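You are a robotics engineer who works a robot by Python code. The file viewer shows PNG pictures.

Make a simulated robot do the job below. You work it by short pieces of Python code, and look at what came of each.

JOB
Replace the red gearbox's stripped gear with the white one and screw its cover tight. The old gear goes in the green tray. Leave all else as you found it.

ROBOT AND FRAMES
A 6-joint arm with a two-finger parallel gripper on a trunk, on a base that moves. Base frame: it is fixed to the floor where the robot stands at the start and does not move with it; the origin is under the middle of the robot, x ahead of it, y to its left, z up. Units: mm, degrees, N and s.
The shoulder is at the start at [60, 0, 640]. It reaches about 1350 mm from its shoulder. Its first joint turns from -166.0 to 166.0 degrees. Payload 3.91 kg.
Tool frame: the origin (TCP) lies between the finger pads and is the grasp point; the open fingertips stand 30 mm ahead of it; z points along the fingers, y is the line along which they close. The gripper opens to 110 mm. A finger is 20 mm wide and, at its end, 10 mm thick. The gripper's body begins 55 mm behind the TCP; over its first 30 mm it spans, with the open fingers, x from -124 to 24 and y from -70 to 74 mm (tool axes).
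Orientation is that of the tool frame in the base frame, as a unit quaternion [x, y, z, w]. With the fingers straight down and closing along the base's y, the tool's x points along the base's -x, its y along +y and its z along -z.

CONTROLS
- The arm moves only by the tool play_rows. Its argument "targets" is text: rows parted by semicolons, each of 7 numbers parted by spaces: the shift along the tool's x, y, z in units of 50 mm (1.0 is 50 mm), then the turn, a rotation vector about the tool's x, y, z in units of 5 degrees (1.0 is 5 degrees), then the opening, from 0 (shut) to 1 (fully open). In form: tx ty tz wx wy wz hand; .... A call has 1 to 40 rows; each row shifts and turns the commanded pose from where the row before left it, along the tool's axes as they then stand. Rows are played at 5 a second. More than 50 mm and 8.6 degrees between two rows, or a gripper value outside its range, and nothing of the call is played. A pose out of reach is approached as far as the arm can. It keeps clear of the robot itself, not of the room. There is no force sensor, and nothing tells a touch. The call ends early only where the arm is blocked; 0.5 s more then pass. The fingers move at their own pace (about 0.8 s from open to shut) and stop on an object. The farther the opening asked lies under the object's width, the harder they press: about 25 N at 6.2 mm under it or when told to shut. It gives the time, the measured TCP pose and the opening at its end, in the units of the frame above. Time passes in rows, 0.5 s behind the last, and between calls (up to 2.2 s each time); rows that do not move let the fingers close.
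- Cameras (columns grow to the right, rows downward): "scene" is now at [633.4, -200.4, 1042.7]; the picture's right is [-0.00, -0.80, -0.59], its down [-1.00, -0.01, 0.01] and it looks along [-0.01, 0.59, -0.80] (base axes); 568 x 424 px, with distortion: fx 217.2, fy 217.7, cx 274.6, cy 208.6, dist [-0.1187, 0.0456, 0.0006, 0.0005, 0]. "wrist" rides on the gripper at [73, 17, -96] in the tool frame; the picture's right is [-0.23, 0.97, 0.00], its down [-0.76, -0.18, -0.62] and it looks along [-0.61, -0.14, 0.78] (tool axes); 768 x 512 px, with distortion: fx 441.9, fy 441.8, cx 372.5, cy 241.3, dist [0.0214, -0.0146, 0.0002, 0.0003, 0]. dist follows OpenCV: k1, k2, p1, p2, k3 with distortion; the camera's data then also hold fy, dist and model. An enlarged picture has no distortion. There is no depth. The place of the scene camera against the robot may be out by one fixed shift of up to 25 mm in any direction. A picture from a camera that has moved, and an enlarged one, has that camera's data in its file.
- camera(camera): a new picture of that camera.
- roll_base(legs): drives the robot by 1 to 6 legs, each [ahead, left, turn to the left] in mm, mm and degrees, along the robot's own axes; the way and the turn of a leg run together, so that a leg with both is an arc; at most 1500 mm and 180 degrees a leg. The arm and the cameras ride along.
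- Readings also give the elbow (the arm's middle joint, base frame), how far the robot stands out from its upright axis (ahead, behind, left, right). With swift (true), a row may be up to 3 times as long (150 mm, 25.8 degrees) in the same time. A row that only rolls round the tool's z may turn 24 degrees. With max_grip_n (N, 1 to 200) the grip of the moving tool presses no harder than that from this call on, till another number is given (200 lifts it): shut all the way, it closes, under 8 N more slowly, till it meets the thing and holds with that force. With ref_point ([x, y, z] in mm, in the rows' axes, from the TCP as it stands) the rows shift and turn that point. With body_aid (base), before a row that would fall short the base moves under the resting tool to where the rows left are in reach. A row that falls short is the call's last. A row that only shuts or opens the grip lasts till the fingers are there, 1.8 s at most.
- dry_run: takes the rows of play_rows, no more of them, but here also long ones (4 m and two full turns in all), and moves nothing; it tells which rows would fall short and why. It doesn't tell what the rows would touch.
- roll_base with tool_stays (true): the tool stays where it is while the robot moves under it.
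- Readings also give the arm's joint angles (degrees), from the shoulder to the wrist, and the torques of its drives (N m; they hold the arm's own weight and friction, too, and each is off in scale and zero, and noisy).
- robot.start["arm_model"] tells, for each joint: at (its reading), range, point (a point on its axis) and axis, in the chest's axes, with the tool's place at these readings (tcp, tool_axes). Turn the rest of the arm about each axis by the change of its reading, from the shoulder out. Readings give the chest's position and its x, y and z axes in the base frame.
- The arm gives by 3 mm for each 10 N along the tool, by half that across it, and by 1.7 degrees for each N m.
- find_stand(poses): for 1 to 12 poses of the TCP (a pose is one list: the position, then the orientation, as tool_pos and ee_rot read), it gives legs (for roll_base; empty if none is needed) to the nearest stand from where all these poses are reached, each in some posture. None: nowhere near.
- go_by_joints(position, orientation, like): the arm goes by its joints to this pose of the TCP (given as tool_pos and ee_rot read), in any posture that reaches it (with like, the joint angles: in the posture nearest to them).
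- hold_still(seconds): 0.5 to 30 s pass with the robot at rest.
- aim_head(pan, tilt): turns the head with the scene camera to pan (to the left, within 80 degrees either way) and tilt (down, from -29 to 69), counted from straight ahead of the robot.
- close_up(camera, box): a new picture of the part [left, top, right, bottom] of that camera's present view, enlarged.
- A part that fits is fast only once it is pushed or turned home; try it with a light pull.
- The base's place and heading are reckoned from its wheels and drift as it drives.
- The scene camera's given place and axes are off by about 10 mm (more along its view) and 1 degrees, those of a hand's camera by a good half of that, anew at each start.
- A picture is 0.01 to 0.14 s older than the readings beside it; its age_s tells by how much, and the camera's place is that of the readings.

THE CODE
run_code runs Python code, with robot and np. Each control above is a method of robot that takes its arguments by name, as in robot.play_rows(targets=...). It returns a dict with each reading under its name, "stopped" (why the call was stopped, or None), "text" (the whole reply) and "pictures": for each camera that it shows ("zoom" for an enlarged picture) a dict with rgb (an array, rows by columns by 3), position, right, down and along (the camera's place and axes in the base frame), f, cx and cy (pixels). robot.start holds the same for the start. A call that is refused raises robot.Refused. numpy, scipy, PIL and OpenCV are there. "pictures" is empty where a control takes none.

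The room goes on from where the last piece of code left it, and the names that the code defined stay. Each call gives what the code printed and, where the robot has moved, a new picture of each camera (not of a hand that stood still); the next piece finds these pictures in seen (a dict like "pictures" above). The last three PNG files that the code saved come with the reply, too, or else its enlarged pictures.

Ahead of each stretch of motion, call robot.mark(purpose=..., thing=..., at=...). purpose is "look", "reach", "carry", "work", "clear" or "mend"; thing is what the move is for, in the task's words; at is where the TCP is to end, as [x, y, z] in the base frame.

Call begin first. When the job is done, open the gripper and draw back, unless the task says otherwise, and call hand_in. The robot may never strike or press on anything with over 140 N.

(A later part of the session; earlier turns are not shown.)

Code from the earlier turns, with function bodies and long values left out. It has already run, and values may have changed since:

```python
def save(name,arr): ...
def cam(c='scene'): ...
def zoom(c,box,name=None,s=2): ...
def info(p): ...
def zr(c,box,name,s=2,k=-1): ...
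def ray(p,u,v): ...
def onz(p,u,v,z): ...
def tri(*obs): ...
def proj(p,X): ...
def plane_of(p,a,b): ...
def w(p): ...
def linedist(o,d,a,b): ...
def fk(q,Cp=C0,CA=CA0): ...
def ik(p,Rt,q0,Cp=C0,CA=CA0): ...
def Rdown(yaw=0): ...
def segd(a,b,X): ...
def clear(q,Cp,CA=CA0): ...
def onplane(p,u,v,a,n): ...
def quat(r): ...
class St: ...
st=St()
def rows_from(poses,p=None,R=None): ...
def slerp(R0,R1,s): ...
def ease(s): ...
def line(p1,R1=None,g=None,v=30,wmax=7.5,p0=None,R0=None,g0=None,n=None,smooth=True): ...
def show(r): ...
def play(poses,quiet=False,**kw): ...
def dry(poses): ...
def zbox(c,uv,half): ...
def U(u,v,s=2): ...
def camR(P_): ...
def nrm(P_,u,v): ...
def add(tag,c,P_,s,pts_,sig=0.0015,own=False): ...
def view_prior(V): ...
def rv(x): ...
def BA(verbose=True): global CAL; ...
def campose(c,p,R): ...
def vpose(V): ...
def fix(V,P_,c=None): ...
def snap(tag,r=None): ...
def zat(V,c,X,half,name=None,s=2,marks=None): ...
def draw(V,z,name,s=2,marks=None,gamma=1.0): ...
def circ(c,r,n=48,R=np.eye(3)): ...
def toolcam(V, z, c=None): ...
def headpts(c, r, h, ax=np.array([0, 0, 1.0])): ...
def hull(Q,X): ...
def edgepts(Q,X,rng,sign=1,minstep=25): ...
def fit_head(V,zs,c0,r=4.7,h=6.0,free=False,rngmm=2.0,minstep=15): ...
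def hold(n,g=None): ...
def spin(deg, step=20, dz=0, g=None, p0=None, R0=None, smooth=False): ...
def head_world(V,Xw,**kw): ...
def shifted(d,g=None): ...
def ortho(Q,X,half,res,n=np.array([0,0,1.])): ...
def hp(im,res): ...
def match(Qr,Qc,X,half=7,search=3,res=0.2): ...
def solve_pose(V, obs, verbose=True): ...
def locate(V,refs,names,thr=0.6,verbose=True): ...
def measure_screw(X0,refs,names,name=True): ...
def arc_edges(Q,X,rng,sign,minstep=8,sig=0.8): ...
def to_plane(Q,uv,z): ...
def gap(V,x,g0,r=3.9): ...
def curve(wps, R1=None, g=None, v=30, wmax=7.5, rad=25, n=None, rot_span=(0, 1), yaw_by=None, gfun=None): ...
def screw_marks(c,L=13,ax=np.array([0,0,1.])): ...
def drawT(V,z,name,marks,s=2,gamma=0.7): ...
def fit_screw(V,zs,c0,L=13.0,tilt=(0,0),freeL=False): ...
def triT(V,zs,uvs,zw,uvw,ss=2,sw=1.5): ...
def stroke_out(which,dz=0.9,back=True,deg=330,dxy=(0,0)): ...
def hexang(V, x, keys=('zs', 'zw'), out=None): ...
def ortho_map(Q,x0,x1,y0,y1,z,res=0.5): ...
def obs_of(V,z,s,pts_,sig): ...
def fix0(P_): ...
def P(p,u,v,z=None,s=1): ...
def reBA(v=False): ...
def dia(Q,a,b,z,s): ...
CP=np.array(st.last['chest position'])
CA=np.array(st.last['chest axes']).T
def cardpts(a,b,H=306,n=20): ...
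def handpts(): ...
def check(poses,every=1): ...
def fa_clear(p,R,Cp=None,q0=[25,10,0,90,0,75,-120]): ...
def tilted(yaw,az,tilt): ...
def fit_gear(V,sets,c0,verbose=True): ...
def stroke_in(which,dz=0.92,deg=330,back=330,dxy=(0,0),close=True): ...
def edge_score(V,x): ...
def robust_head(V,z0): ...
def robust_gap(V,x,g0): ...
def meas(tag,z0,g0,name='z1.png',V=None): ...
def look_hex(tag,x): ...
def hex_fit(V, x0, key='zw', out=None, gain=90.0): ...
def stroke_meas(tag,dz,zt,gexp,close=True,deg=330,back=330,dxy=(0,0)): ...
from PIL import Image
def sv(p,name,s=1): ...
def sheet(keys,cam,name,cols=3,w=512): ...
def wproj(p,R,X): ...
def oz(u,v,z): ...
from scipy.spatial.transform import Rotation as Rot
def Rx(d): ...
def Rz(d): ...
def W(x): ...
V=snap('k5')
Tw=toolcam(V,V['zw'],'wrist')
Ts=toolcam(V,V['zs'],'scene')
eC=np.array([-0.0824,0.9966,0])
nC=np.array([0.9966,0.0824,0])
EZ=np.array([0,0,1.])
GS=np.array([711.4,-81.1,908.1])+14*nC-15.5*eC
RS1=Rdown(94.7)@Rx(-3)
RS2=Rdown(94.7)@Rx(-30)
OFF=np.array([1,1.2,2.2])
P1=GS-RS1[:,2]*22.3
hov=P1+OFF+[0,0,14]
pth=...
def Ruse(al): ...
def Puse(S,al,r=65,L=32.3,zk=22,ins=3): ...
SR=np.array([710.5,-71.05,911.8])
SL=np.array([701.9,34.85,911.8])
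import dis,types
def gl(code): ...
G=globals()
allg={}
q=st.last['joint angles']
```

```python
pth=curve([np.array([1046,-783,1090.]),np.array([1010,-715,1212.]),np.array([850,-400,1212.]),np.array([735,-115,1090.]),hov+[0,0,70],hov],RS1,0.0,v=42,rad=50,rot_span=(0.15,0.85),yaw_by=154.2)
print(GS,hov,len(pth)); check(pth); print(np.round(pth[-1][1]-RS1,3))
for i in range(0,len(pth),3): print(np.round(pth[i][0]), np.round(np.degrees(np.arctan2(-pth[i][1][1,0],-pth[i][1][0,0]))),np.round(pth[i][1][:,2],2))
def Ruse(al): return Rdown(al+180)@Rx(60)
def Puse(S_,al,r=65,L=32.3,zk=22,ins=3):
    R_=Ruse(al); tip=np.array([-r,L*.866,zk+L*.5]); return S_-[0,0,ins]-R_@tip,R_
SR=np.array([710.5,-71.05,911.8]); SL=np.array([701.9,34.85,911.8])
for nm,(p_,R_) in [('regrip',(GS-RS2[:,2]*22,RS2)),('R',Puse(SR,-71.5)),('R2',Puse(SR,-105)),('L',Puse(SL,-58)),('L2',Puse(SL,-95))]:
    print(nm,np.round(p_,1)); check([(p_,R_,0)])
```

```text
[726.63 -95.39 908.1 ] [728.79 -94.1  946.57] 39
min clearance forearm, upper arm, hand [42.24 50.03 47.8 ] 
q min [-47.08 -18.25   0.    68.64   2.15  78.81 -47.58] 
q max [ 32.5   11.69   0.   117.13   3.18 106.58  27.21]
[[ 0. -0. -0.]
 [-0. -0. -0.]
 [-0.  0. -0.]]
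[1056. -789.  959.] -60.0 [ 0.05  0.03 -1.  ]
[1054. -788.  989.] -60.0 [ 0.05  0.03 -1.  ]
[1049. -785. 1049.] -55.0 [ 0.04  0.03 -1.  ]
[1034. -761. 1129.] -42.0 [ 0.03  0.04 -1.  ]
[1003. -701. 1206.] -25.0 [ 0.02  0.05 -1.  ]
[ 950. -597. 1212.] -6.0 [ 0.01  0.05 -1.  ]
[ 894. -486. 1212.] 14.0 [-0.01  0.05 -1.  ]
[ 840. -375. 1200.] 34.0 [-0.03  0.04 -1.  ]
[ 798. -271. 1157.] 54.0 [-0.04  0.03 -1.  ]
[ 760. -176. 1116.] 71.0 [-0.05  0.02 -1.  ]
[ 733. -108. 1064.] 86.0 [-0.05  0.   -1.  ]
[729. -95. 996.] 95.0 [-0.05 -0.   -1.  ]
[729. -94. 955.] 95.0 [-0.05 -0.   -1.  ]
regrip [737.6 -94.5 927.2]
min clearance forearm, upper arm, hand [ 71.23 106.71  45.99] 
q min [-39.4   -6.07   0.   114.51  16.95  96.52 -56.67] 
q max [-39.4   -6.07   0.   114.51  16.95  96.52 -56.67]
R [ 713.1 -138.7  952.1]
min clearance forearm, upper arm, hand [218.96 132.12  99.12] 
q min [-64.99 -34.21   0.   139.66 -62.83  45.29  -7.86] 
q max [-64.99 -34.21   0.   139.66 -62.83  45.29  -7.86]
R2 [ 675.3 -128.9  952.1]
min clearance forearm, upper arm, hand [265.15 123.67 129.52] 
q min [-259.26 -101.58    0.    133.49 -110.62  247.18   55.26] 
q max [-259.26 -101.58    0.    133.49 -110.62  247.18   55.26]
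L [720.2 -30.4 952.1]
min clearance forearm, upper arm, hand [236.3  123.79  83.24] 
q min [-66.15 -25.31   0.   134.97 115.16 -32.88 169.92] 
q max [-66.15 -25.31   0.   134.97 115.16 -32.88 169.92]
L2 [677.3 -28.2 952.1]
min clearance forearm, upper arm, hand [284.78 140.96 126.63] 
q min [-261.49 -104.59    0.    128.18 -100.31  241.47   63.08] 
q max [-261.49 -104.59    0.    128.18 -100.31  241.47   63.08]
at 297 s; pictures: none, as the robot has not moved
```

```python
robot.mark(purpose='carry',thing='hex key',at=[729,-94,933])
r=play(pth)
V=snap('k6')
V['zs']=zoom('scene',[34,0,534,373],'a1.png',2)
V['zw']=zoom('wrist',[260,60,680,340],'a3.png',1.5)
```

```text
t 305.9 pos [729.5, -93.4, 943.8] err [ 0.71  0.7  -2.77] rot err [-0.12, -0.0, 0.09] w 4.5 q [-47.5, -14.8, 0.0, 117.5, 2.0, 79.4, -47.3] tq [1.3, -15.21, 0.57, -30.95, 0.12, -0.24, 0.16] stopped None
view k6 cam-based tool [727.22 -95.04 943.63] minus cmd [-1.58 -0.94 -2.94] rot [-0.05 -0.13  0.13]
at 306 s; pictures: scene, wrist, a1.png, a3.png
```

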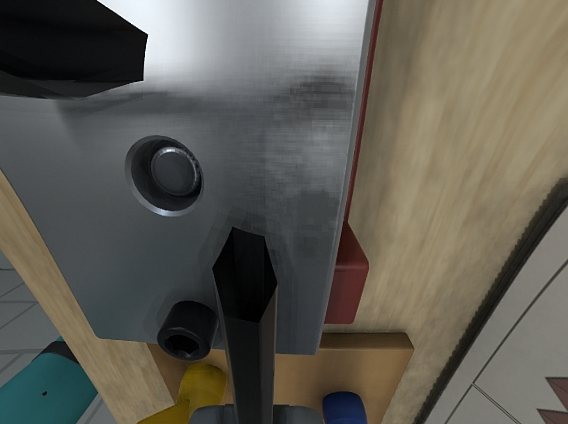

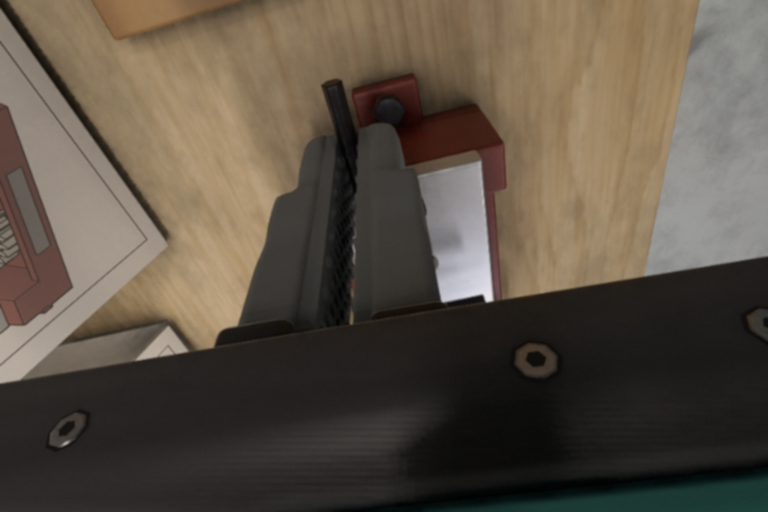

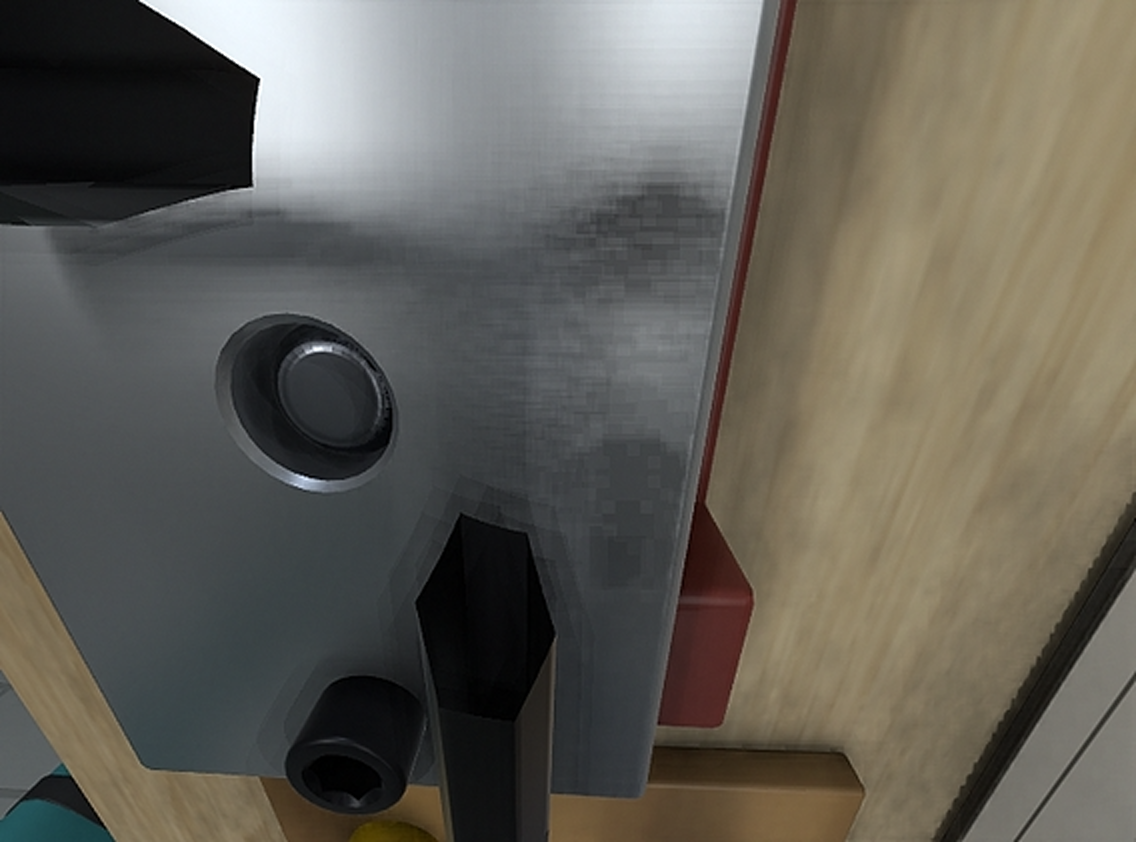

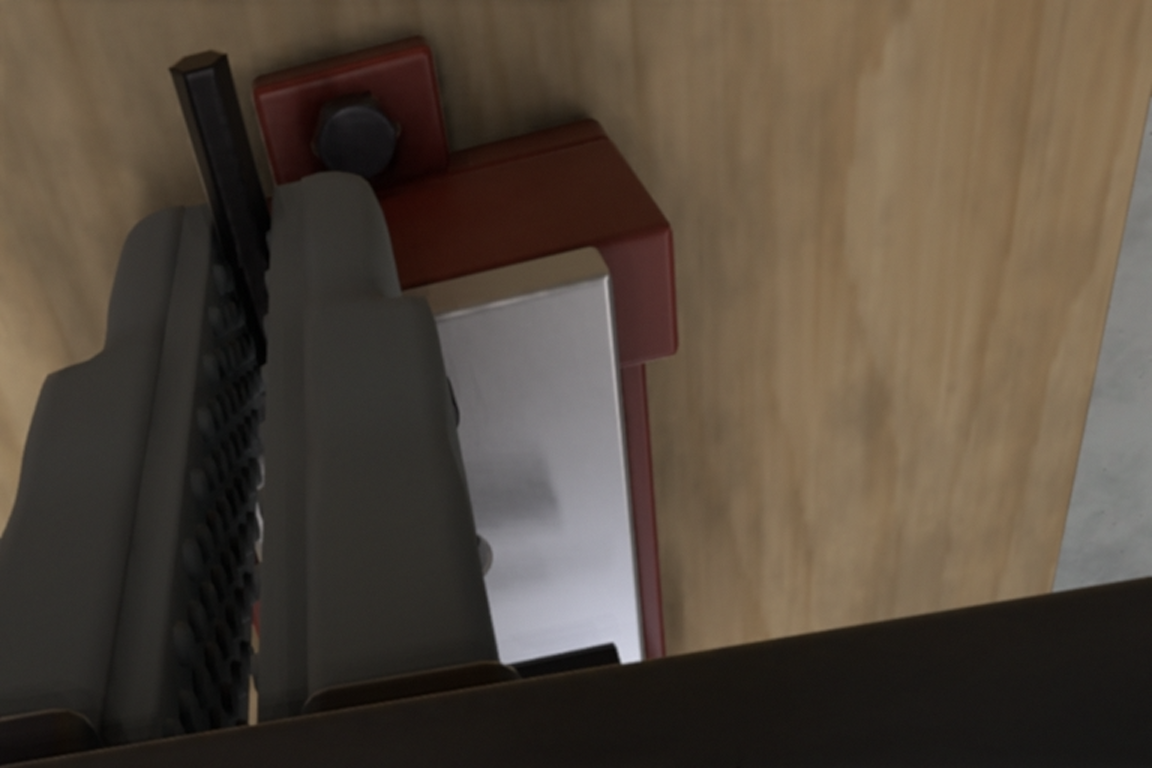

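```python
from scipy.optimize import least_squares
X=CAL['X']
def backerr(V,obs):
    out=[]
    for key,cam_,nm,(u,v),s in obs:
        c_=fix(V,V[key],cam_); x_=onz(c_,*U(u,v,s),X[nm][2]); print(nm,cam_,np.round(x_-X[nm],2)); out.append(x_-X[nm])
    return np.array(out)
backerr(V,[('zs','scene','cBR',(645,797),2),('zs','scene','cFR',(142,768),2),('zs','scene','h1',(310,406),2),('zw','wrist','cFR',(609,277),1.5),('zw','wrist','hFR',(671,227),1.5),('zw','wrist','bolt',(358,139),1.5)])
print(vpose(V)[0])
def mypose(V,obs,wp=1/1.0,wr=1/0.12):
    p0,R0=vpose(V)
    cams=[toolcam(V,V[k],c_) for k,c_,_,_,_ in obs]
    def res(x):
        Rr=Rot.from_rotvec(np.radians(x[3:])).as_matrix()@R0; o=[]
        for (k,c_,nm,(u,v),s),T in zip(obs,cams):
            Xw=X[nm] if isinstance(nm,str) else np.asarray(nm)
            xt=Rr.T@(Xw-p0-x[:3])-T['position']; uu,vv=U(u,v,s); dz=xt@T['along']
            o+=[(xt@T['right']-(uu-T['cx'])/T['f']*dz)/0.15,(xt@T['down']-(vv-T['cy'])/T['f']*dz)/0.15]
        return np.r_[o,x[:3]*wp,x[3:]*wr]
    s_=least_squares(res,np.zeros(6)); print('shift',np.round(s_.x,2),'res mm',np.round(res(s_.x)[:-6]*0.15,2))
    return p0+s_.x[:3],Rot.from_rotvec(np.radians(s_.x[3:])).as_matrix()@R0
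pp,RR=mypose(V,[('zs','scene','cBR',(645,797),2),('zs','scene','cFR',(142,768),2),('zs','scene','h1',(310,406),2),('zw','wrist','cFR',(609,277),1.5),('zw','wrist','hFR',(671,227),1.5),('zw','wrist','bolt',(358,139),1.5)])
print(pp,'aim-true',st.p-pp,'key',pp+RR@[0,0,22.3],GS)
```

```text
cBR scene [ 0.68 -0.91  0.  ]
cFR scene [-0.77 -1.23  0.  ]
h1 scene [-0.22 -0.55  0.  ]
cFR wrist [-0.44 -0.    0.  ]
hFR wrist [-0.36 -0.16  0.  ]
bolt wrist [-0.33 -0.42  0.  ]
[727.22 -95.04 943.63]
shift [-0.01  0.36 -0.45  0.08 -0.1   0.03] res mm [-0.57  0.06  0.04  0.06 -0.05 -0.01 -0.25 -0.04 -0.12  0.06 -0.17  0.19]
[727.21 -94.68 943.18] aim-true [1.58 0.58 3.39] key [726.14 -94.77 920.9 ] [726.63 -95.39 908.1 ]
at 306 s; pictures: none, as the robot has not moved
```

```python
GA=np.array([726.3,-95.0,908.3])+np.array([1.3,0.8,2.4])   # aim-space handle axis point
P1=GA-RS1[:,2]*22.3
robot.mark(purpose='carry',thing='hex key',at=list(np.round(P1,0)))
r=play(line(P1,RS1,0.0,v=4))
robot.mark(purpose='reach',thing='hex key',at=list(np.round(GA-RS2[:,2]*21.5,0)))
G2=0.115
rows=[(P1,RS1,G2)]
for t in (0.1,0.32,0.58,0.82,1.0):
    R_=Rdown(94.7)@Rx(-3-27*t); rows.append((GA-R_[:,2]*(22.3-0.8*t),R_,G2))
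r=play(rows)
V=snap('k7')
V['zs']=zoom('scene',[34,0,534,373],'a1.png',2)
V['zw']=zoom('wrist',[260,60,680,340],'a3.png',1.5)
```

```text
t 307.1 pos [727.9, -93.9, 934.3] err [-0.86  0.2   1.33] rot err [0.04, 0.0, 0.08] w 4.5 q [-47.5, -14.6, 0.0, 118.5, 2.1, 78.2, -47.4] tq [1.81, -12.3, 0.15, -26.13, -0.11, 0.1, 0.26] stopped None
t 309.1 pos [737.5, -92.8, 928.5] err [-0.81  0.52 -0.82] rot err [0.31, -0.28, 0.17] w 12.7 q [-39.8, -6.4, 0.0, 114.5, 17.0, 96.2, -56.4] tq [1.02, -25.51, 0.39, -29.96, 0.45, 0.41, 0.13] stopped None
view k7 cam-based tool [739.11 -93.48 927.54] minus cmd [ 0.79 -0.16 -1.78] rot [ 0.21 -0.48  0.07]
at 309 s; pictures: scene, wrist, a1.png, a3.png
```

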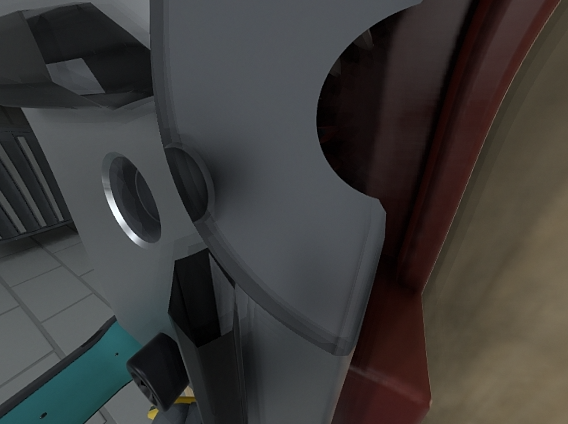

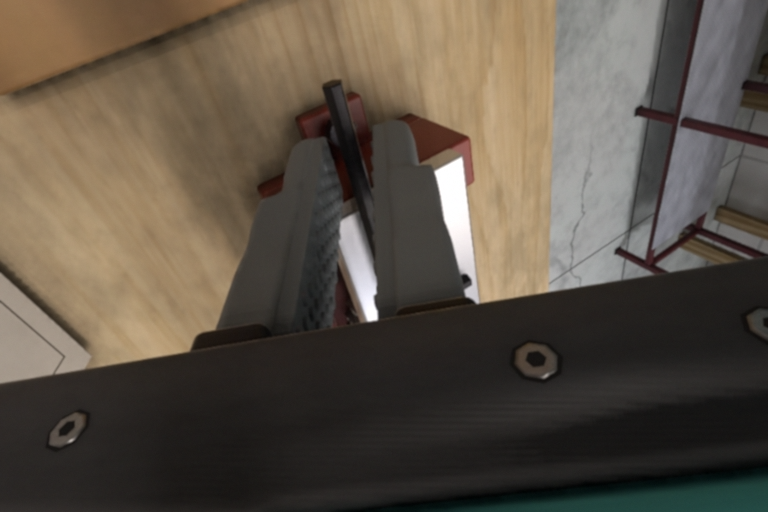

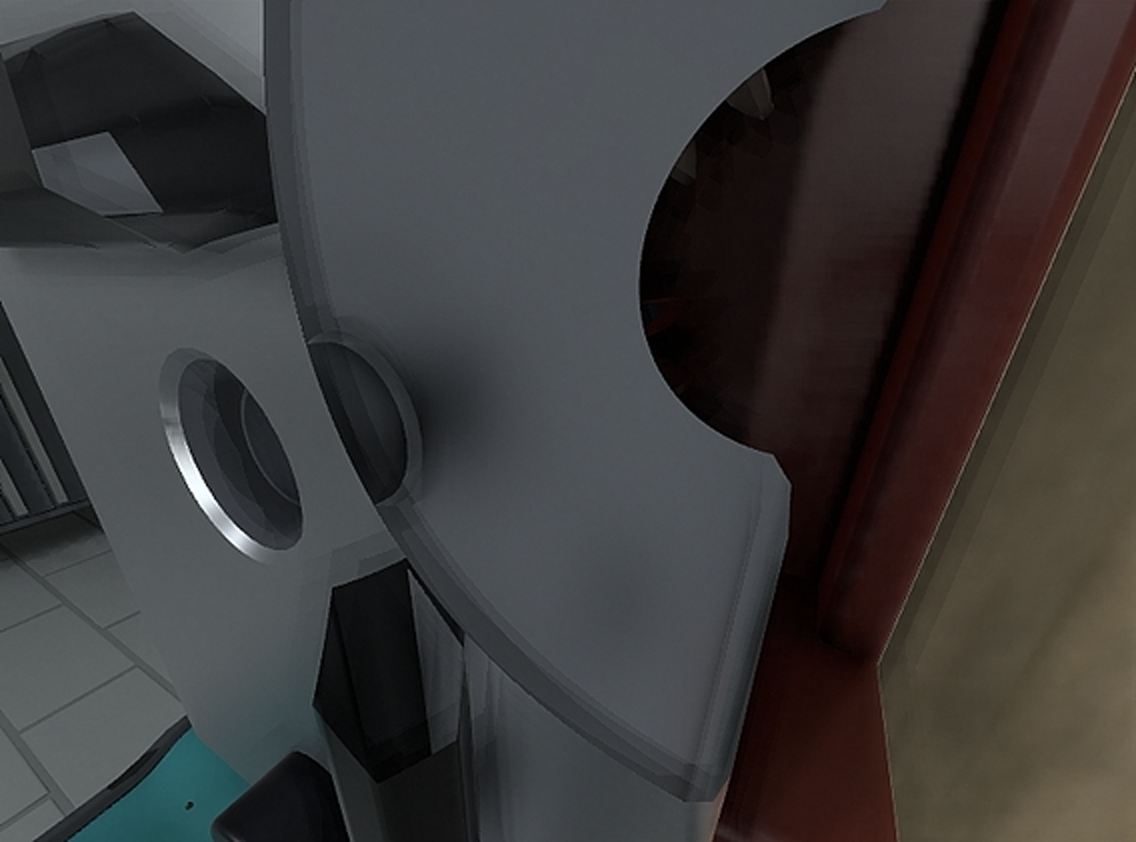

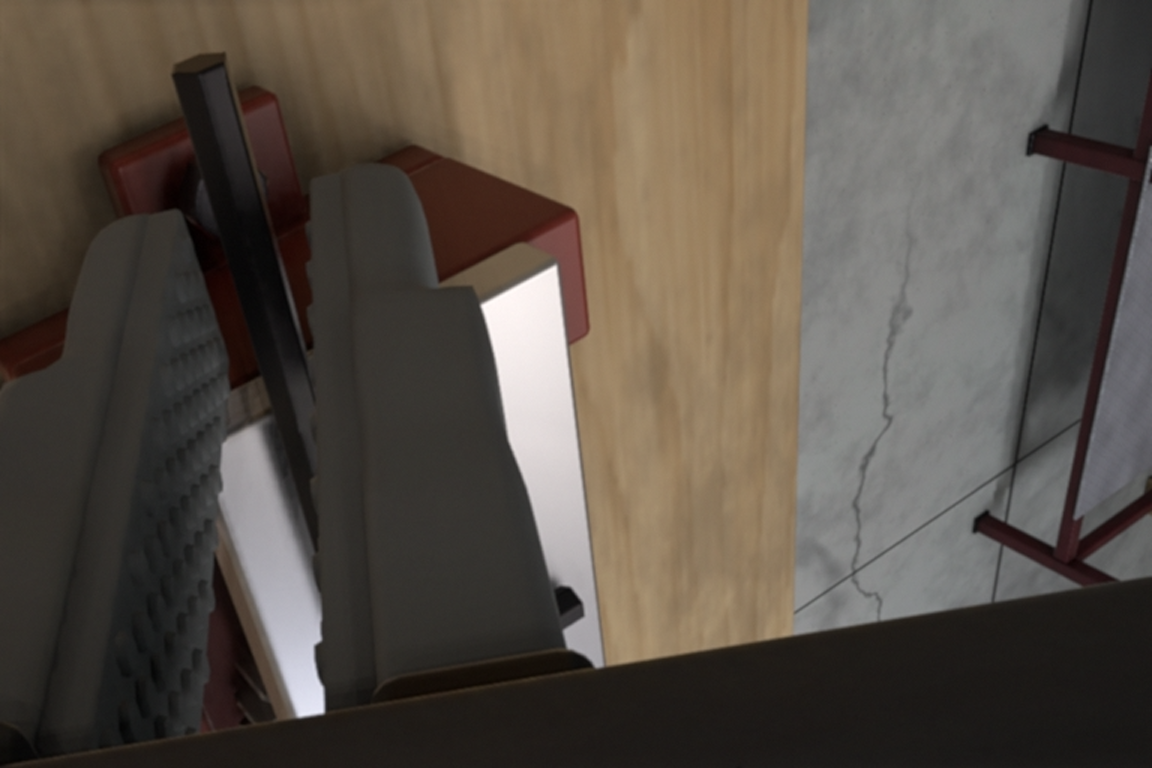

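```python
pp,RR=mypose(V,[('zs','scene','h1',(231,455),2),('zw','wrist','cFR',(557,262),1.5),('zw','wrist','hFR',(577,211),1.5)])
print(pp,'aim-true',st.p-pp, np.degrees(Rot.from_matrix(st.R.T@RR).as_rotvec()))
Tw=toolcam(V,V['zw'],'wrist')
Vw=fix(V,V['zw'],'wrist')
for nm,uv in [('end c1',(174,70)),('end c2',(225,54)),('tip',(573,603))]:
    xw=onz(Vw,*U(*uv,1.5),908.1); print(nm,np.round(xw,1),np.round(vpose(V)[1].T@(xw-vpose(V)[0]),2))
V['zw2']=zoom('wrist',[410,250,530,330],'a1.png',1.5)
V['zw3']=zoom('wrist',[280,60,400,140],'a2.png',1.5)
for i in range(3):
    a_=robot.camera(camera='wrist'); print(a_.get('tool_pos'),a_.get('joint torques'))
```

```text
shift [-1.6   0.47  0.17  0.06 -0.03  0.09] res mm [-0.16 -0.09 -0.08 -0.07 -0.08 -0.05]
[737.51 -93.   927.71] aim-true [ 0.8  -0.32  1.61] [ 0.54 -0.12 -0.25]
end c1 [ 732.4 -120.4  908.1] [26.37 -1.8  21.23]
end c2 [ 727.1 -120.4  908.1] [25.89  2.79 23.83]
tip [689.4 -30.4 908.1] [-66.98  28.86  38.89]
None None
None None
None None
at 309 s; pictures: a1.png, a2.png
```

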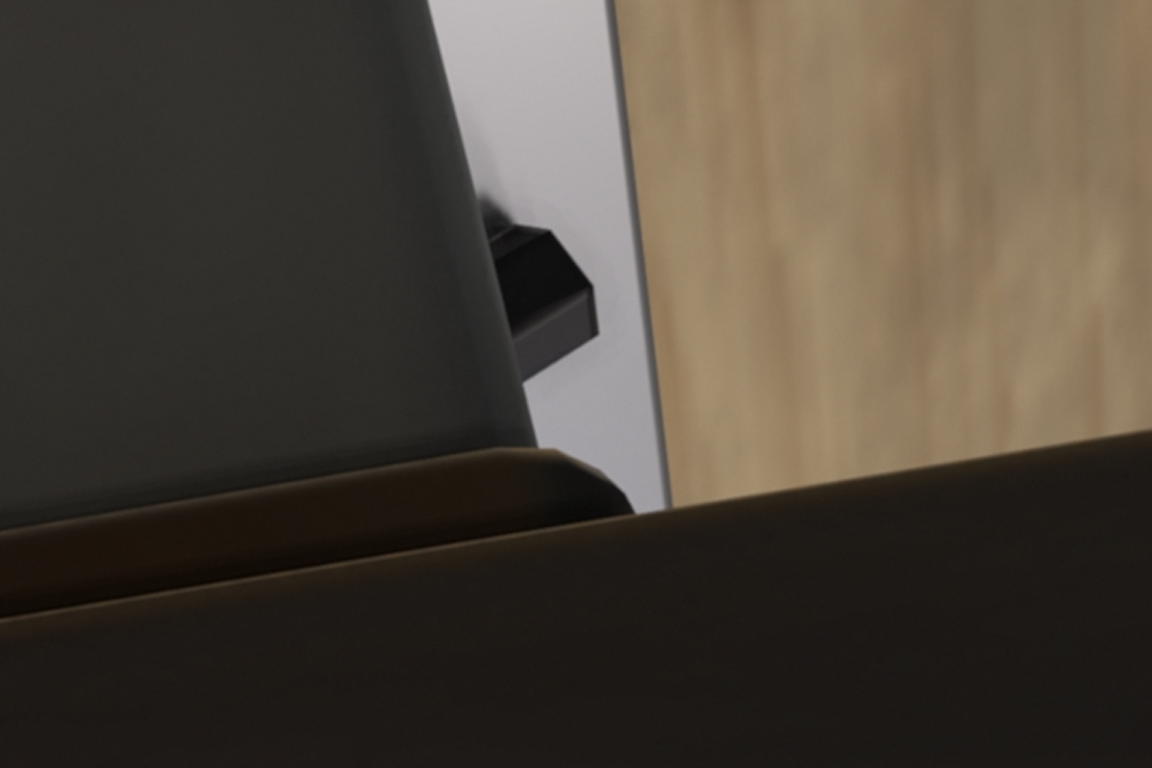

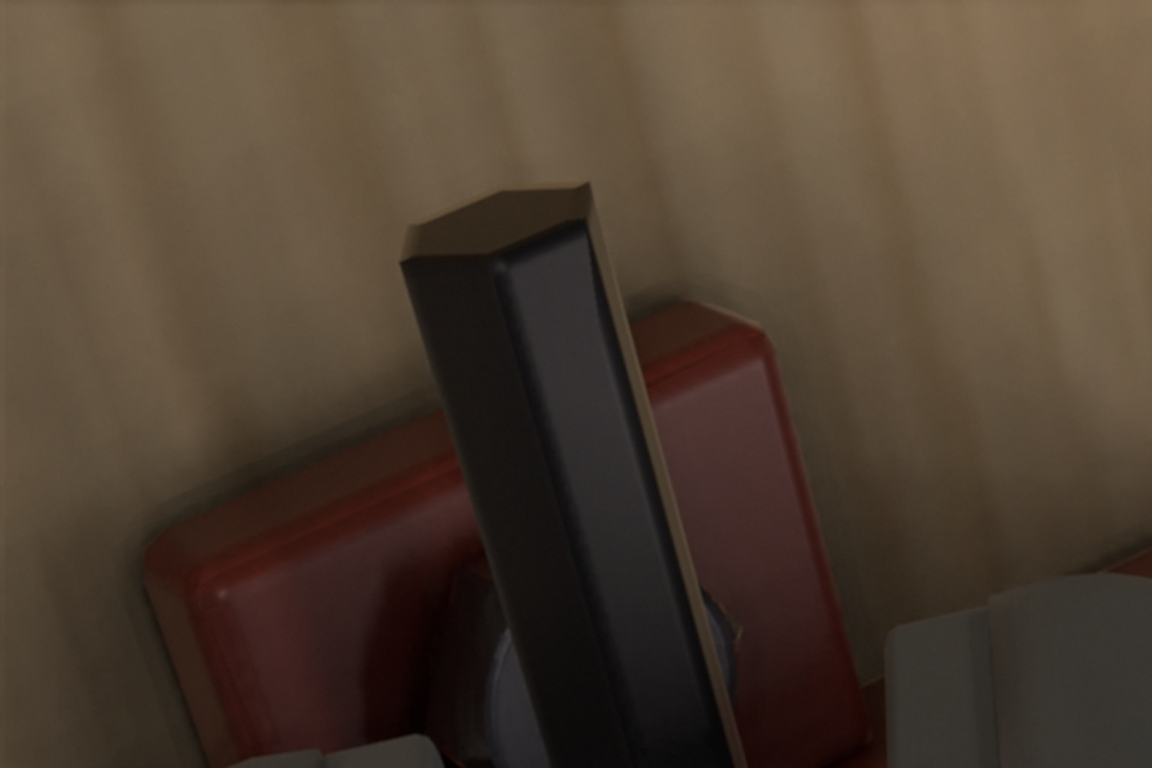

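```python
REGRIP=(st.p.copy(),st.R.copy())
TIP=np.array([-66.0,28.2,38.6]); HP=np.array([0,0,22.4])
def sm(t): t=np.clip(t,0,1); return t*t*(3-2*t)
def trap(t,a=0.2):
    t=np.clip(t,0,1); v=1/(1-a)
    return np.where(t<a,v*t*t/(2*a),np.where(t>1-a,1-v*(1-t)**2/(2*a),v*(t-a/2)))
def swing(H0,yaw0,rx0,H1,yaw1,rx1,n,zfun,t0=0.1,t1=1.0,g=0.0):
    out=[]
    for i in range(1,n+1):
        t=i/n; s_=float(trap((t-t0)/(t1-t0)))
        R_=Rdown(yaw0+(yaw1-yaw0)*s_)@Rx(rx0+(rx1-rx0)*s_)
        H=H0+(H1-H0)*s_; H[2]=zfun(t)
        out.append((H-R_@HP,R_,g))
    return out
H0=st.p+st.R@HP
R1=Ruse(-71.5); p1=SR+[0,0,9]+OFF-R1@TIP; H1=p1+R1@HP
zf=lambda t: H0[2]+(H1[2]-H0[2])*float(sm(t/0.6))+6*np.sin(np.pi*t)**2
pth=swing(H0,94.7,-30,H1,108.5,60,18,zf,t0=0.12)
for p_,R_,_ in pth: print(np.round(p_,0),'tip',np.round(p_+R_@TIP-OFF,0),'handle z',np.round((p_+R_@HP-OFF)[2]))
check(pth); dry(pth)
```

```text
[738. -93. 931.] tip [688. -32. 909.] handle z 909.0
[738. -93. 934.] tip [688. -32. 913.] handle z 913.0
[738. -94. 940.] tip [688. -33. 917.] handle z 918.0
[737. -95. 947.] tip [688. -34. 922.] handle z 924.0
[736. -97. 955.] tip [688. -37. 926.] handle z 932.0
[ 733. -100.  963.] tip [688. -41. 930.] handle z 939.0
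[ 731. -104.  970.] tip [688. -44. 933.] handle z 946.0
[ 729. -107.  976.] tip [689. -48. 935.] handle z 952.0
[ 727. -111.  980.] tip [691. -51. 936.] handle z 956.0
[ 724. -114.  982.] tip [693. -54. 936.] handle z 958.0
[ 722. -118.  982.] tip [695. -57. 933.] handle z 959.0
[ 720. -122.  980.] tip [698. -60. 930.] handle z 958.0
[ 718. -125.  977.] tip [700. -63. 927.] handle z 957.0
[ 717. -129.  974.] tip [703. -65. 925.] handle z 956.0
[ 716. -133.  971.] tip [706. -68. 923.] handle z 955.0
[ 715. -136.  969.] tip [709. -70. 922.] handle z 954.0
[ 714. -138.  967.] tip [710. -71. 921.] handle z 954.0
[ 714. -139.  967.] tip [710. -71. 921.] handle z 953.0
min clearance forearm, upper arm, hand [ 72.08 106.62  47.31] 
q min [-64.78 -34.45   0.   113.18 -61.33  45.9  -56.52] 
q max [-39.45  -6.03   0.   138.22  17.    97.27 -10.08]
every row is in reach
at 309 s; pictures: scene, wrist
```

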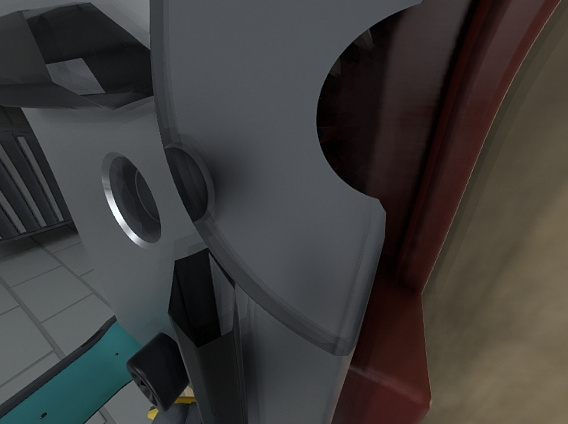

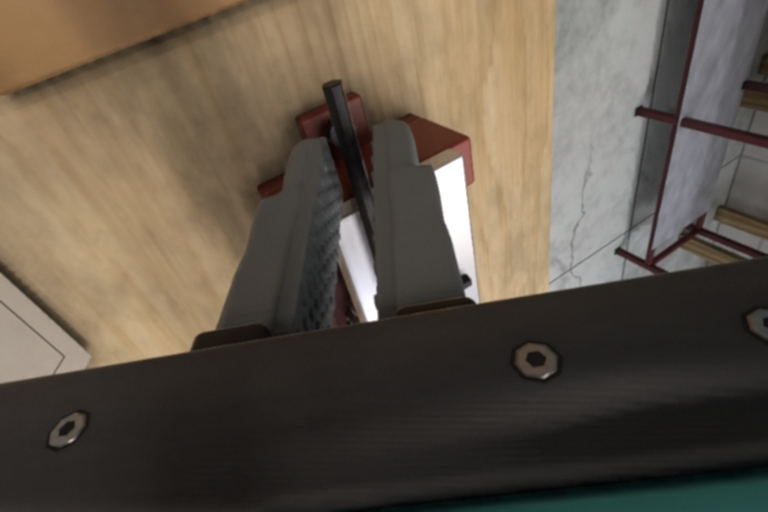

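```python
robot.mark(purpose='carry',thing='hex key',at=list(np.round(pth[-1][0],0)))
r=play([(st.p,st.R,0.0)]+pth)
V=snap('k8')
V['zs']=zoom('scene',[0,0,284,212],'a1.png',2)
V['zw']=zoom('wrist',[400,200,580,320],'a2.png',1.5)
```

```text
t 314.3 pos [713.6, -137.9, 965.2] err [-0.51  0.67 -1.52] rot err [0.15, -0.16, 0.17] w 4.3 q [-65.4, -34.3, 0.0, 138.4, -62.1, 46.3, -9.1] tq [1.47, 11.86, 0.42, -32.8, -0.69, -0.34, 0.31] stopped None
view k8 cam-based tool [ 713.83 -137.74  963.08] minus cmd [-0.28  0.83 -3.65] rot [ 0.17 -0.18 -0.05]
at 314 s; pictures: scene, wrist, a1.png, a2.png
```

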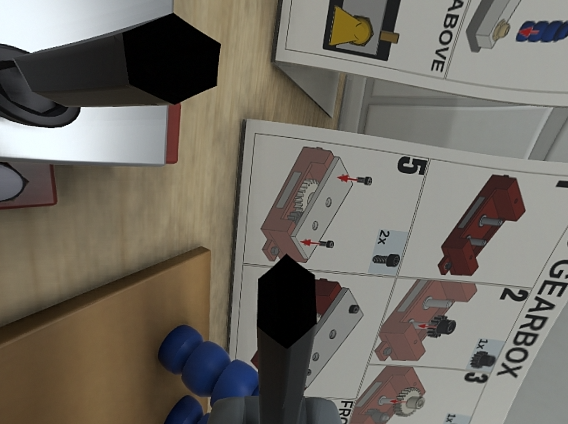

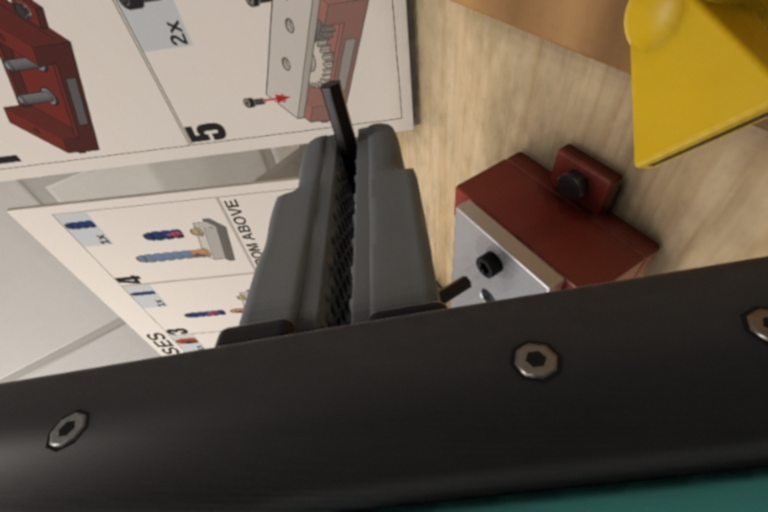

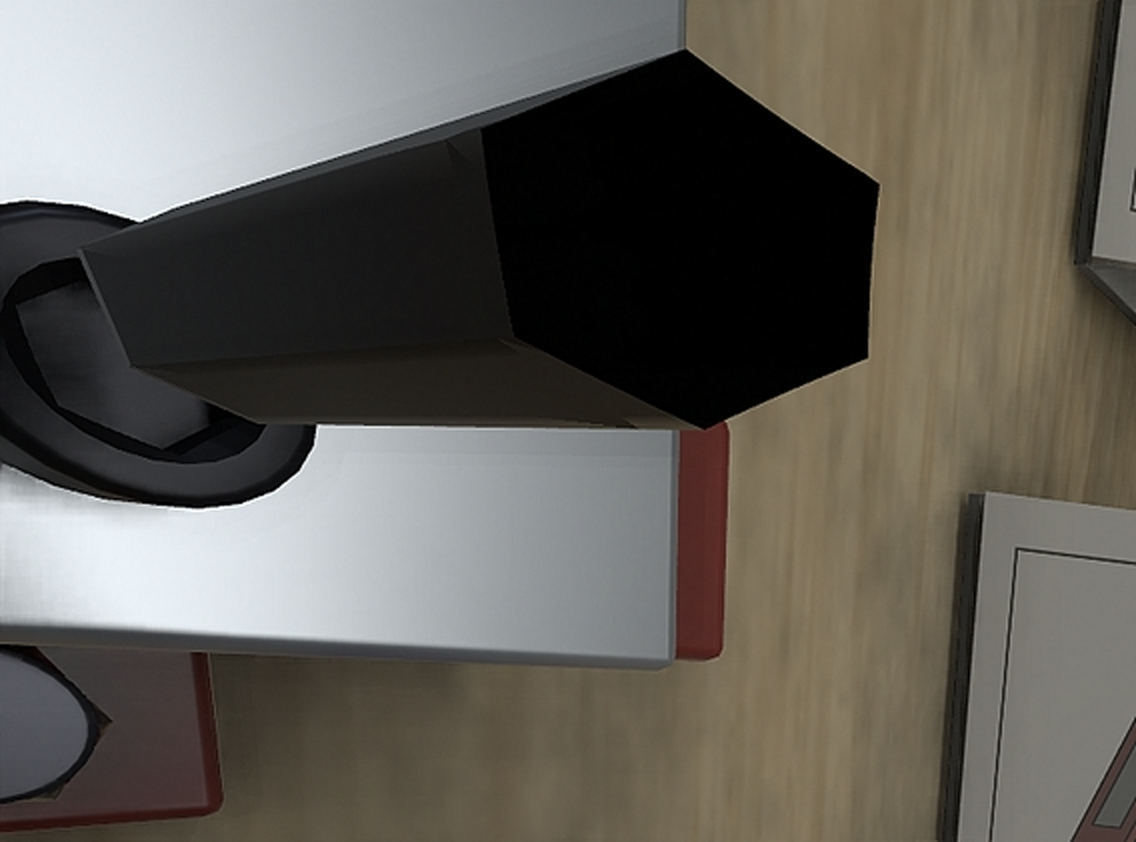

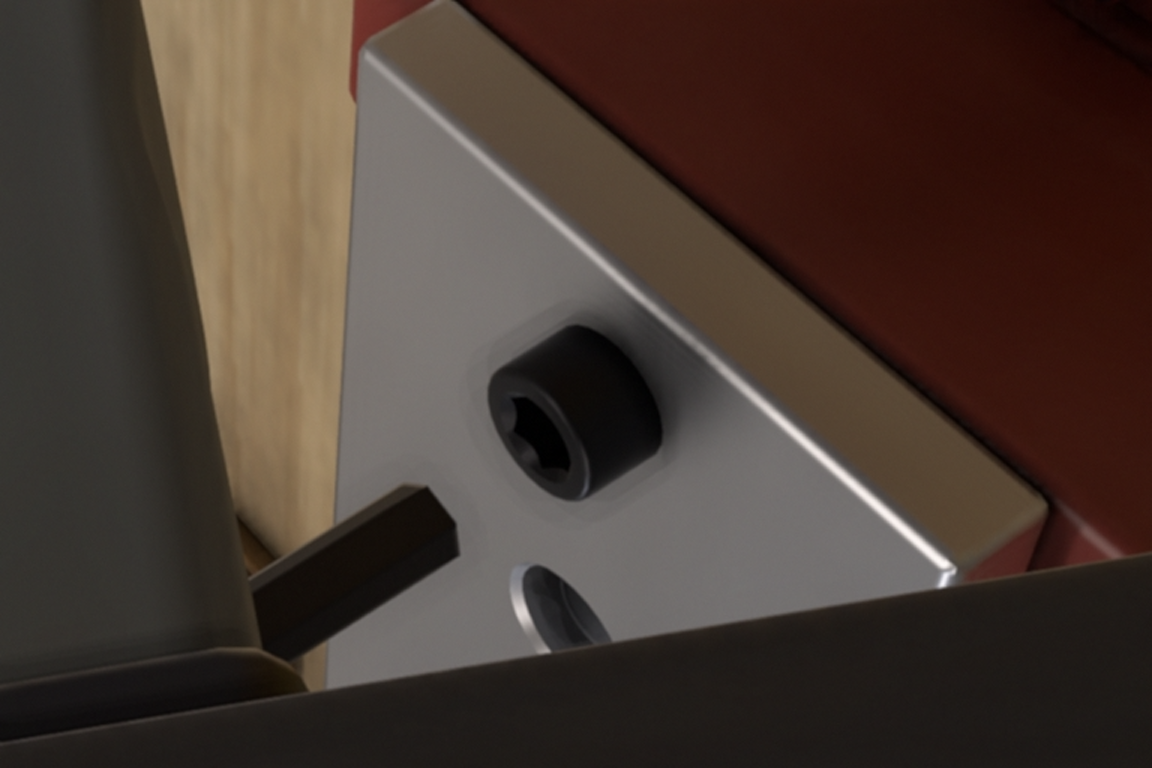

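```python
def zg(c,box,name,s,gamma=0.55):
    z_=zoom(c,box)
    im=(255*(z_['rgb']/255.)**gamma).astype(np.uint8)
    Image.fromarray(im).resize((int(im.shape[1]*s),int(im.shape[0]*s)),Image.BICUBIC).save(name); return z_
V['zs2']=zg('scene',[0,25,140,130],'a1.png',2)
V['zw2']=zg('wrist',[430,240,526,304],'a2.png',1.5,0.45)
```

```text
at 314 s; pictures: a1.png, a2.png
```

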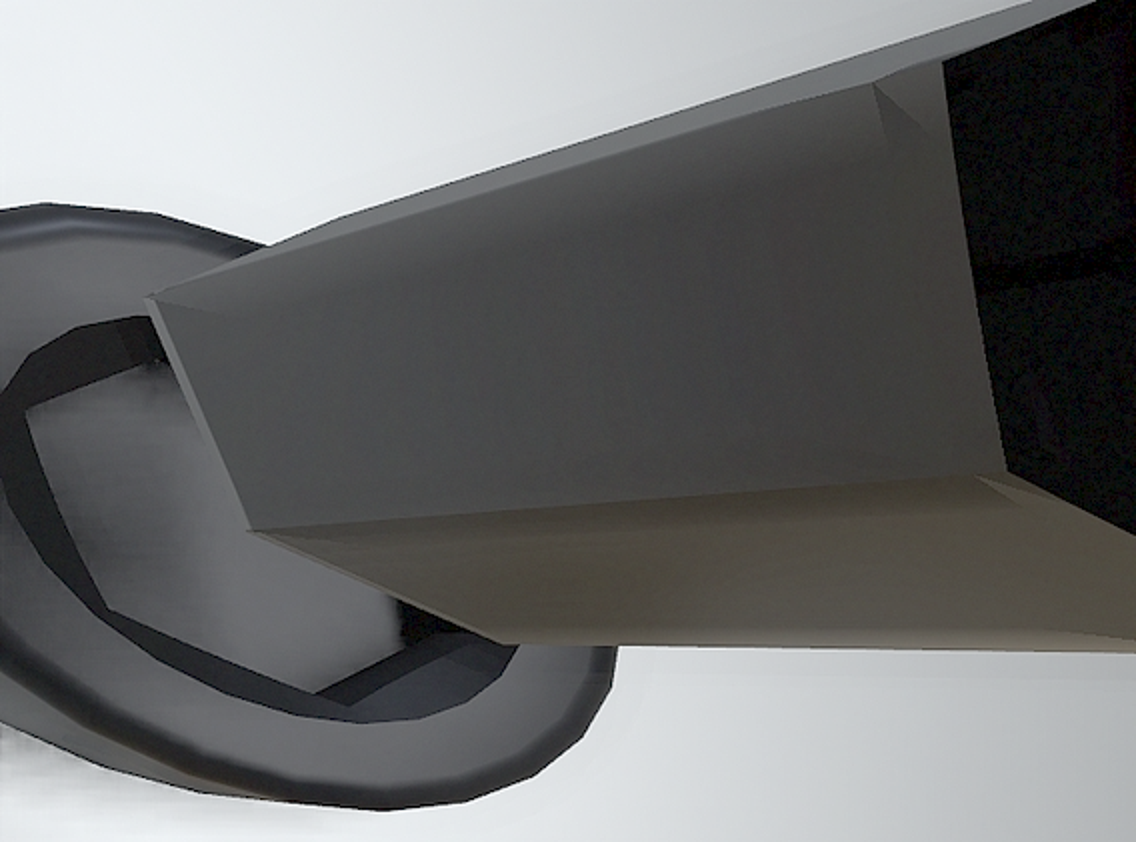

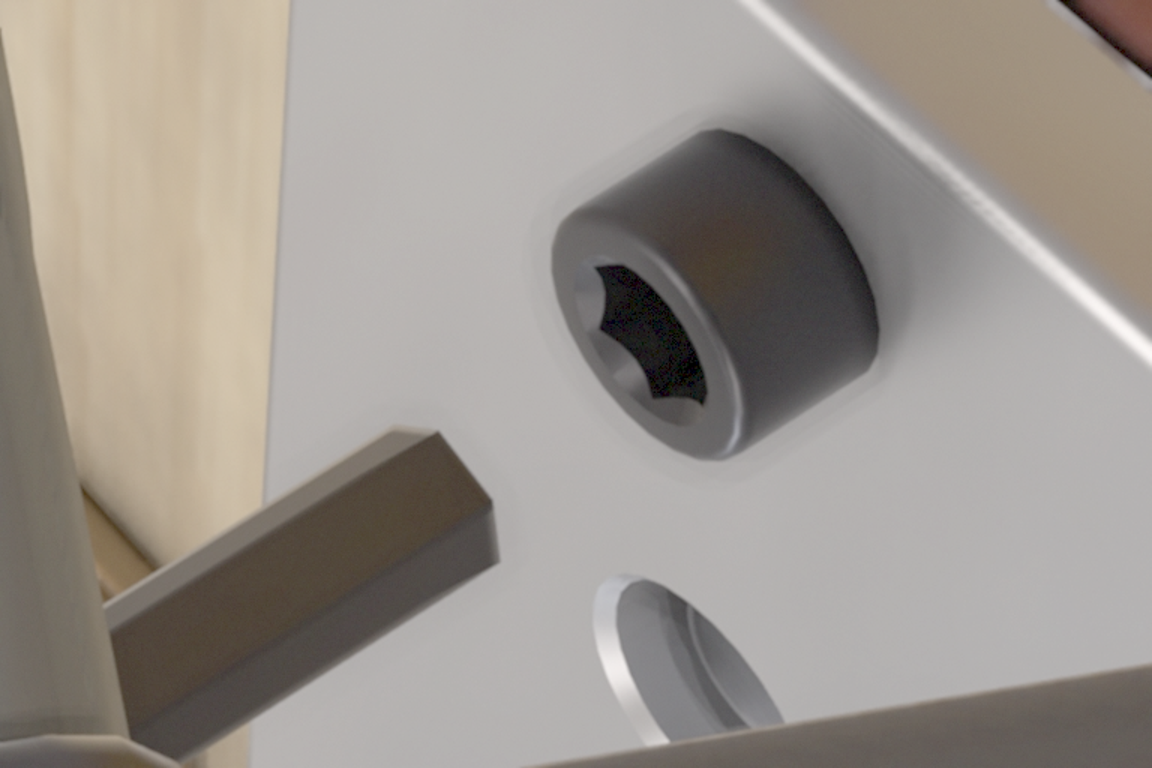

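```python
def ray(T,u,v,s):
    uu,vv=U(u,v,s); d_=T['along']+T['right']*(uu-T['cx'])/T['f']+T['down']*(vv-T['cy'])/T['f']; return np.asarray(T['position'],float),d_/np.linalg.norm(d_)
def pdist(o,d_,x): 
    w_=x-o; return w_-d_*(w_@d_)
def ldist(o,d_,x,a_):
    n_=np.cross(d_,a_); return (x-o)@n_/np.linalg.norm(n_)
Ts=toolcam(V,V['zs2'],'scene'); Tw=toolcam(V,V['zw2'],'wrist')
RB0=Ruse(0).T   # columns: handle dir, t, up in tool frame
def bitframe(x): return RB0@Rot.from_rotvec(np.radians(x[3:6])).as_matrix()
def vert(x,a,rr=2.887): return x[:3]+bitframe(x)@np.array([rr*np.cos(np.radians(a)),rr*np.sin(np.radians(a)),0])
vo=[(Ts,2,-120,(146,297)),(Ts,2,-60,(248,531)),(Ts,2,0,(503,644)),(Ts,2,-180,(336,219)),(Tw,1.5,60,(392,428)),(Tw,1.5,0,(439,431)),(Tw,1.5,-60,(492,502)),(Tw,1.5,-120,(499,562))]
eo=[(Ts,2,-120,(873,84)),(Ts,2,-60,(975,475)),(Ts,2,0,(1136,652)),(Ts,2,-180,(1030,0)),(Tw,1.5,60,(105,604)),(Tw,1.5,0,(110,634)),(Tw,1.5,-120,(182,761))]
def resb(x):
    o=[]
    for T,s,a,uv in vo: o+=list(pdist(*ray(T,*uv,s),vert(x,a,x[6])))
    for T,s,a,uv in eo: o.append(ldist(*ray(T,*uv,s),vert(x,a,x[6]),bitframe(x)[:,2]))
    return np.array(o)
sb=least_squares(resb,np.r_[TIP,0,0,0,2.887]); print(np.round(sb.x,2),'rms',np.sqrt(np.mean(sb.fun**2))); print(np.round(sb.fun,2))
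pV,RV=vpose(V); up_t=RV.T@EZ
cs=[(150,316),(78,327),(27,356),(0,400),(45,562),(108,615),(165,660),(228,694),(295,714),(360,723),(420,719),(470,702),(502,675),(519,646)]
cw=[(600,255),(580,268),(574,295),(585,335),(610,375),(640,407),(672,423),(695,422),(707,400),(700,360),(670,305),(630,268)]
def inpl(o,d_,c_,n_): return o+d_*((c_-o)@n_)/(d_@n_)
def ress(x):
    o=[np.linalg.norm(inpl(*ray(Ts,*uv,2),x[:3],up_t)-x[:3])-x[3] for uv in cs]
    o+=[0.5*(np.linalg.norm(inpl(*ray(Tw,*uv,1.5),x[:3],up_t)-x[:3])-x[3]) for uv in cw]
    o+=[abs(ldist(*ray(Tw,*uv,1.5),x[:3],up_t))-x[4] for uv in [(590,203),(700,133),(750,446),(865,372)]]
    return np.array(o)
ss=least_squares(ress,np.r_[RV.T@(SR-pV),3.1,4.9]); print(np.round(ss.x,2),np.round(ss.fun,2))
print('socket world',pV+RV@ss.x[:3],'tip world',pV+RV@sb.x[:3],'socket-tip',RV@(ss.x[:3]-sb.x[:3]))
Bw=RV@bitframe(sb.x); print('bit axis',Bw[:,2],'handle az',np.degrees(np.arctan2(Bw[1,0],Bw[0,0])))
for T,s,uv in [(Ts,2,(108,608)),(Ts,2,(349,705)),(Tw,1.5,(594,267)),(Tw,1.5,(599,328)),(Tw,1.5,(653,398)),(Tw,1.5,(704,405))]:
    w_=RV@(inpl(*ray(T,*uv,s),ss.x[:3]-0.15*up_t,up_t)-ss.x[:3]); print(np.round(np.hypot(*w_[:2]),2),np.round(np.degrees(np.arctan2(w_[1],w_[0]))%60,1))
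```

```text
[-65.53  28.48  36.42  -2.99  -1.01   1.88   2.93] rms 0.17810140423497298
[ 0.15 -0.1   0.13  0.26 -0.15  0.18  0.28 -0.29  0.27  0.   -0.2   0.18 -0.07  0.3  -0.09 -0.14  0.08 -0.14 -0.16  0.1  -0.17 -0.26  0.21 -0.29  0.15 -0.02
 -0.11  0.11 -0.04  0.01 -0.21]
[-64.75  35.83  41.05   3.29   4.8 ] [ 0.03  0.14  0.22  0.26  0.27  0.11  0.12  0.1  -0.   -0.08 -0.17 -0.25 -0.34 -0.4   0.16  0.14  0.18  0.17  0.06 -0.02 -0.19 -0.23 -0.22 -0.14  0.01  0.08
  0.32  0.37 -0.35 -0.35]
socket world [710.23 -70.58 911.71] tip world [709.64 -69.97 920.4 ] socket-tip [ 0.6  -0.61 -8.69]
bit axis [0.04 0.03 1.  ] handle az -69.65272703757259
3.29 43.2
2.9 39.0
3.26 40.7
2.82 36.8
2.46 44.3
2.64 57.5
at 314 s; pictures: none, as the robot has not moved
```

```python
def shiftT(T,dv): T2=dict(T); T2['position']=np.asarray(T['position'],float)+dv; return T2
Ts1=toolcam(V,V['zs'],'scene'); Tw1=toolcam(V,V['zw'],'wrist')
feat=[(Ts1,1,2,'cBR',(674,664)),(Ts1,1,2,'hBR',(722,657)),(Tw1,0,1.5,'cBR',(368,50)),(Tw1,0,1.5,'cFR',(947,572))]
def resall(x):
    xb=x[:7]; xs=x[7:12]; dv=x[12]*(up_t+EZ)+x[13:16]; dp=x[16:19]
    S_=shiftT(Ts,dv); o=[]
    for T,s,a,uv in vo: o+=list(pdist(*ray(S_ if T is Ts else T,*uv,s),vert(xb,a,xb[6]))/0.04)
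    for T,s,a,uv in eo: o.append(ldist(*ray(S_ if T is Ts else T,*uv,s),vert(xb,a,xb[6]),bitframe(xb)[:,2])/0.04)
    o+=[(np.linalg.norm(inpl(*ray(S_,*uv,2),xs[:3],up_t)-xs[:3])-xs[3])/0.05 for uv in cs]
    o+=[(np.linalg.norm(inpl(*ray(Tw,*uv,1.5),xs[:3],up_t)-xs[:3])-xs[3])/0.15 for uv in cw]
    o+=[(abs(ldist(*ray(Tw,*uv,1.5),xs[:3],up_t))-xs[4])/0.05 for uv in [(590,203),(700,133),(750,446),(865,372)]]
    for T,iss,s,nm,uv in feat: o+=list(pdist(*ray(shiftT(T,dv) if iss else T,*uv,s),RV.T@(X[nm]-pV-dp))/0.25)
    o+=list((pV+dp+RV@xs[:3]-SR)/0.25)+list(x[13:16]/0.4)+[x[12]/3]+list(dp/1.0)
    return np.array(o)
sa=least_squares(resall,np.r_[sb.x,ss.x,0,0,0,0,0,0,0]); x=sa.x
print('bit',np.round(x[:7],2),'sock',np.round(x[7:12],2),'k',np.round(x[12:16],2),'dp',np.round(x[16:],2),'chi',np.sqrt(np.mean(sa.fun**2)))
print('socket-tip',RV@(x[7:10]-x[:3])); Bw=RV@bitframe(x); print('bit axis',Bw[:,2],'handle az',np.degrees(np.arctan2(Bw[1,0],Bw[0,0])))
dv=x[12]*(up_t+EZ)+x[13:16]; S_=shiftT(Ts,dv)
for T,s,uv in [(S_,2,(108,608)),(S_,2,(349,705)),(Tw,1.5,(594,267)),(Tw,1.5,(599,328)),(Tw,1.5,(653,398)),(Tw,1.5,(704,405))]:
    w_=RV@(inpl(*ray(T,*uv,s),x[7:10]-0.15*up_t,up_t)-x[7:10]); print(np.round(np.hypot(*w_[:2]),2),np.round(np.degrees(np.arctan2(w_[1],w_[0]))%60,1))
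for a_,b_ in [((25,411),(108,608)),((108,608),(349,705)),((25,411),(150,362)),((317,693),(401,648))]:
    w_=RV@(inpl(*ray(S_,*a_,2),x[7:10],up_t)-inpl(*ray(S_,*b_,2),x[7:10],up_t)); print('edge dir',np.degrees(np.arctan2(w_[1],w_[0]))%60)
print(np.round(sa.fun,1))
```

```text
bit [-65.68  28.28  36.93  -0.35   0.47   0.81   2.84] sock [-64.79  35.67  41.54   3.25   4.81] k [ 0.81  0.05 -0.03 -0.02] dp [-0.08 -0.53  0.29] chi 0.5725049920277285
socket-tip [ 0.59 -0.73 -8.71]
bit axis [ 0.01 -0.01  1.  ] handle az -70.74418395278633
3.04 46.8
2.95 45.8
2.9 38.4
2.53 42.2
2.6 52.6
3.03 57.6
edge dir 46.65103784373662
edge dir 47.784530614159166
edge dir 47.55761321741275
edge dir 48.342423044892286
[ 0.6  0.5 -0.4  0.1  0.5 -0.5 -0.2 -0.2  0.2 -0.8 -0.9  0.7  0.8  1.8  0.6 -0.5 -1.3 -0.3  0.7 -0.7  0.8 -0.5  0.  -0.5  0.6 -0.1 -0.4  0.7 -0.3 -0.3 -1.
 -0.5 -0.1  0.3  0.3  0.6 -1.9 -0.5  0.5  0.1  0.2  0.4  0.5 -0.  -0.5  0.5 -0.5  0.2  0.8  0.4  0.4 -0.5 -0.4 -0.1  0.2  0.9  0.3 -0.8  0.2  0.3  0.4 -0.2
 -0.   0.1 -0.3  0.1  0.  -0.  -1.5  0.1  0.3  0.8  0.   0.5  0.5  0.4  0.1 -0.1 -0.   0.3 -0.1 -0.5  0.3]
at 314 s; pictures: none, as the robot has not moved
```

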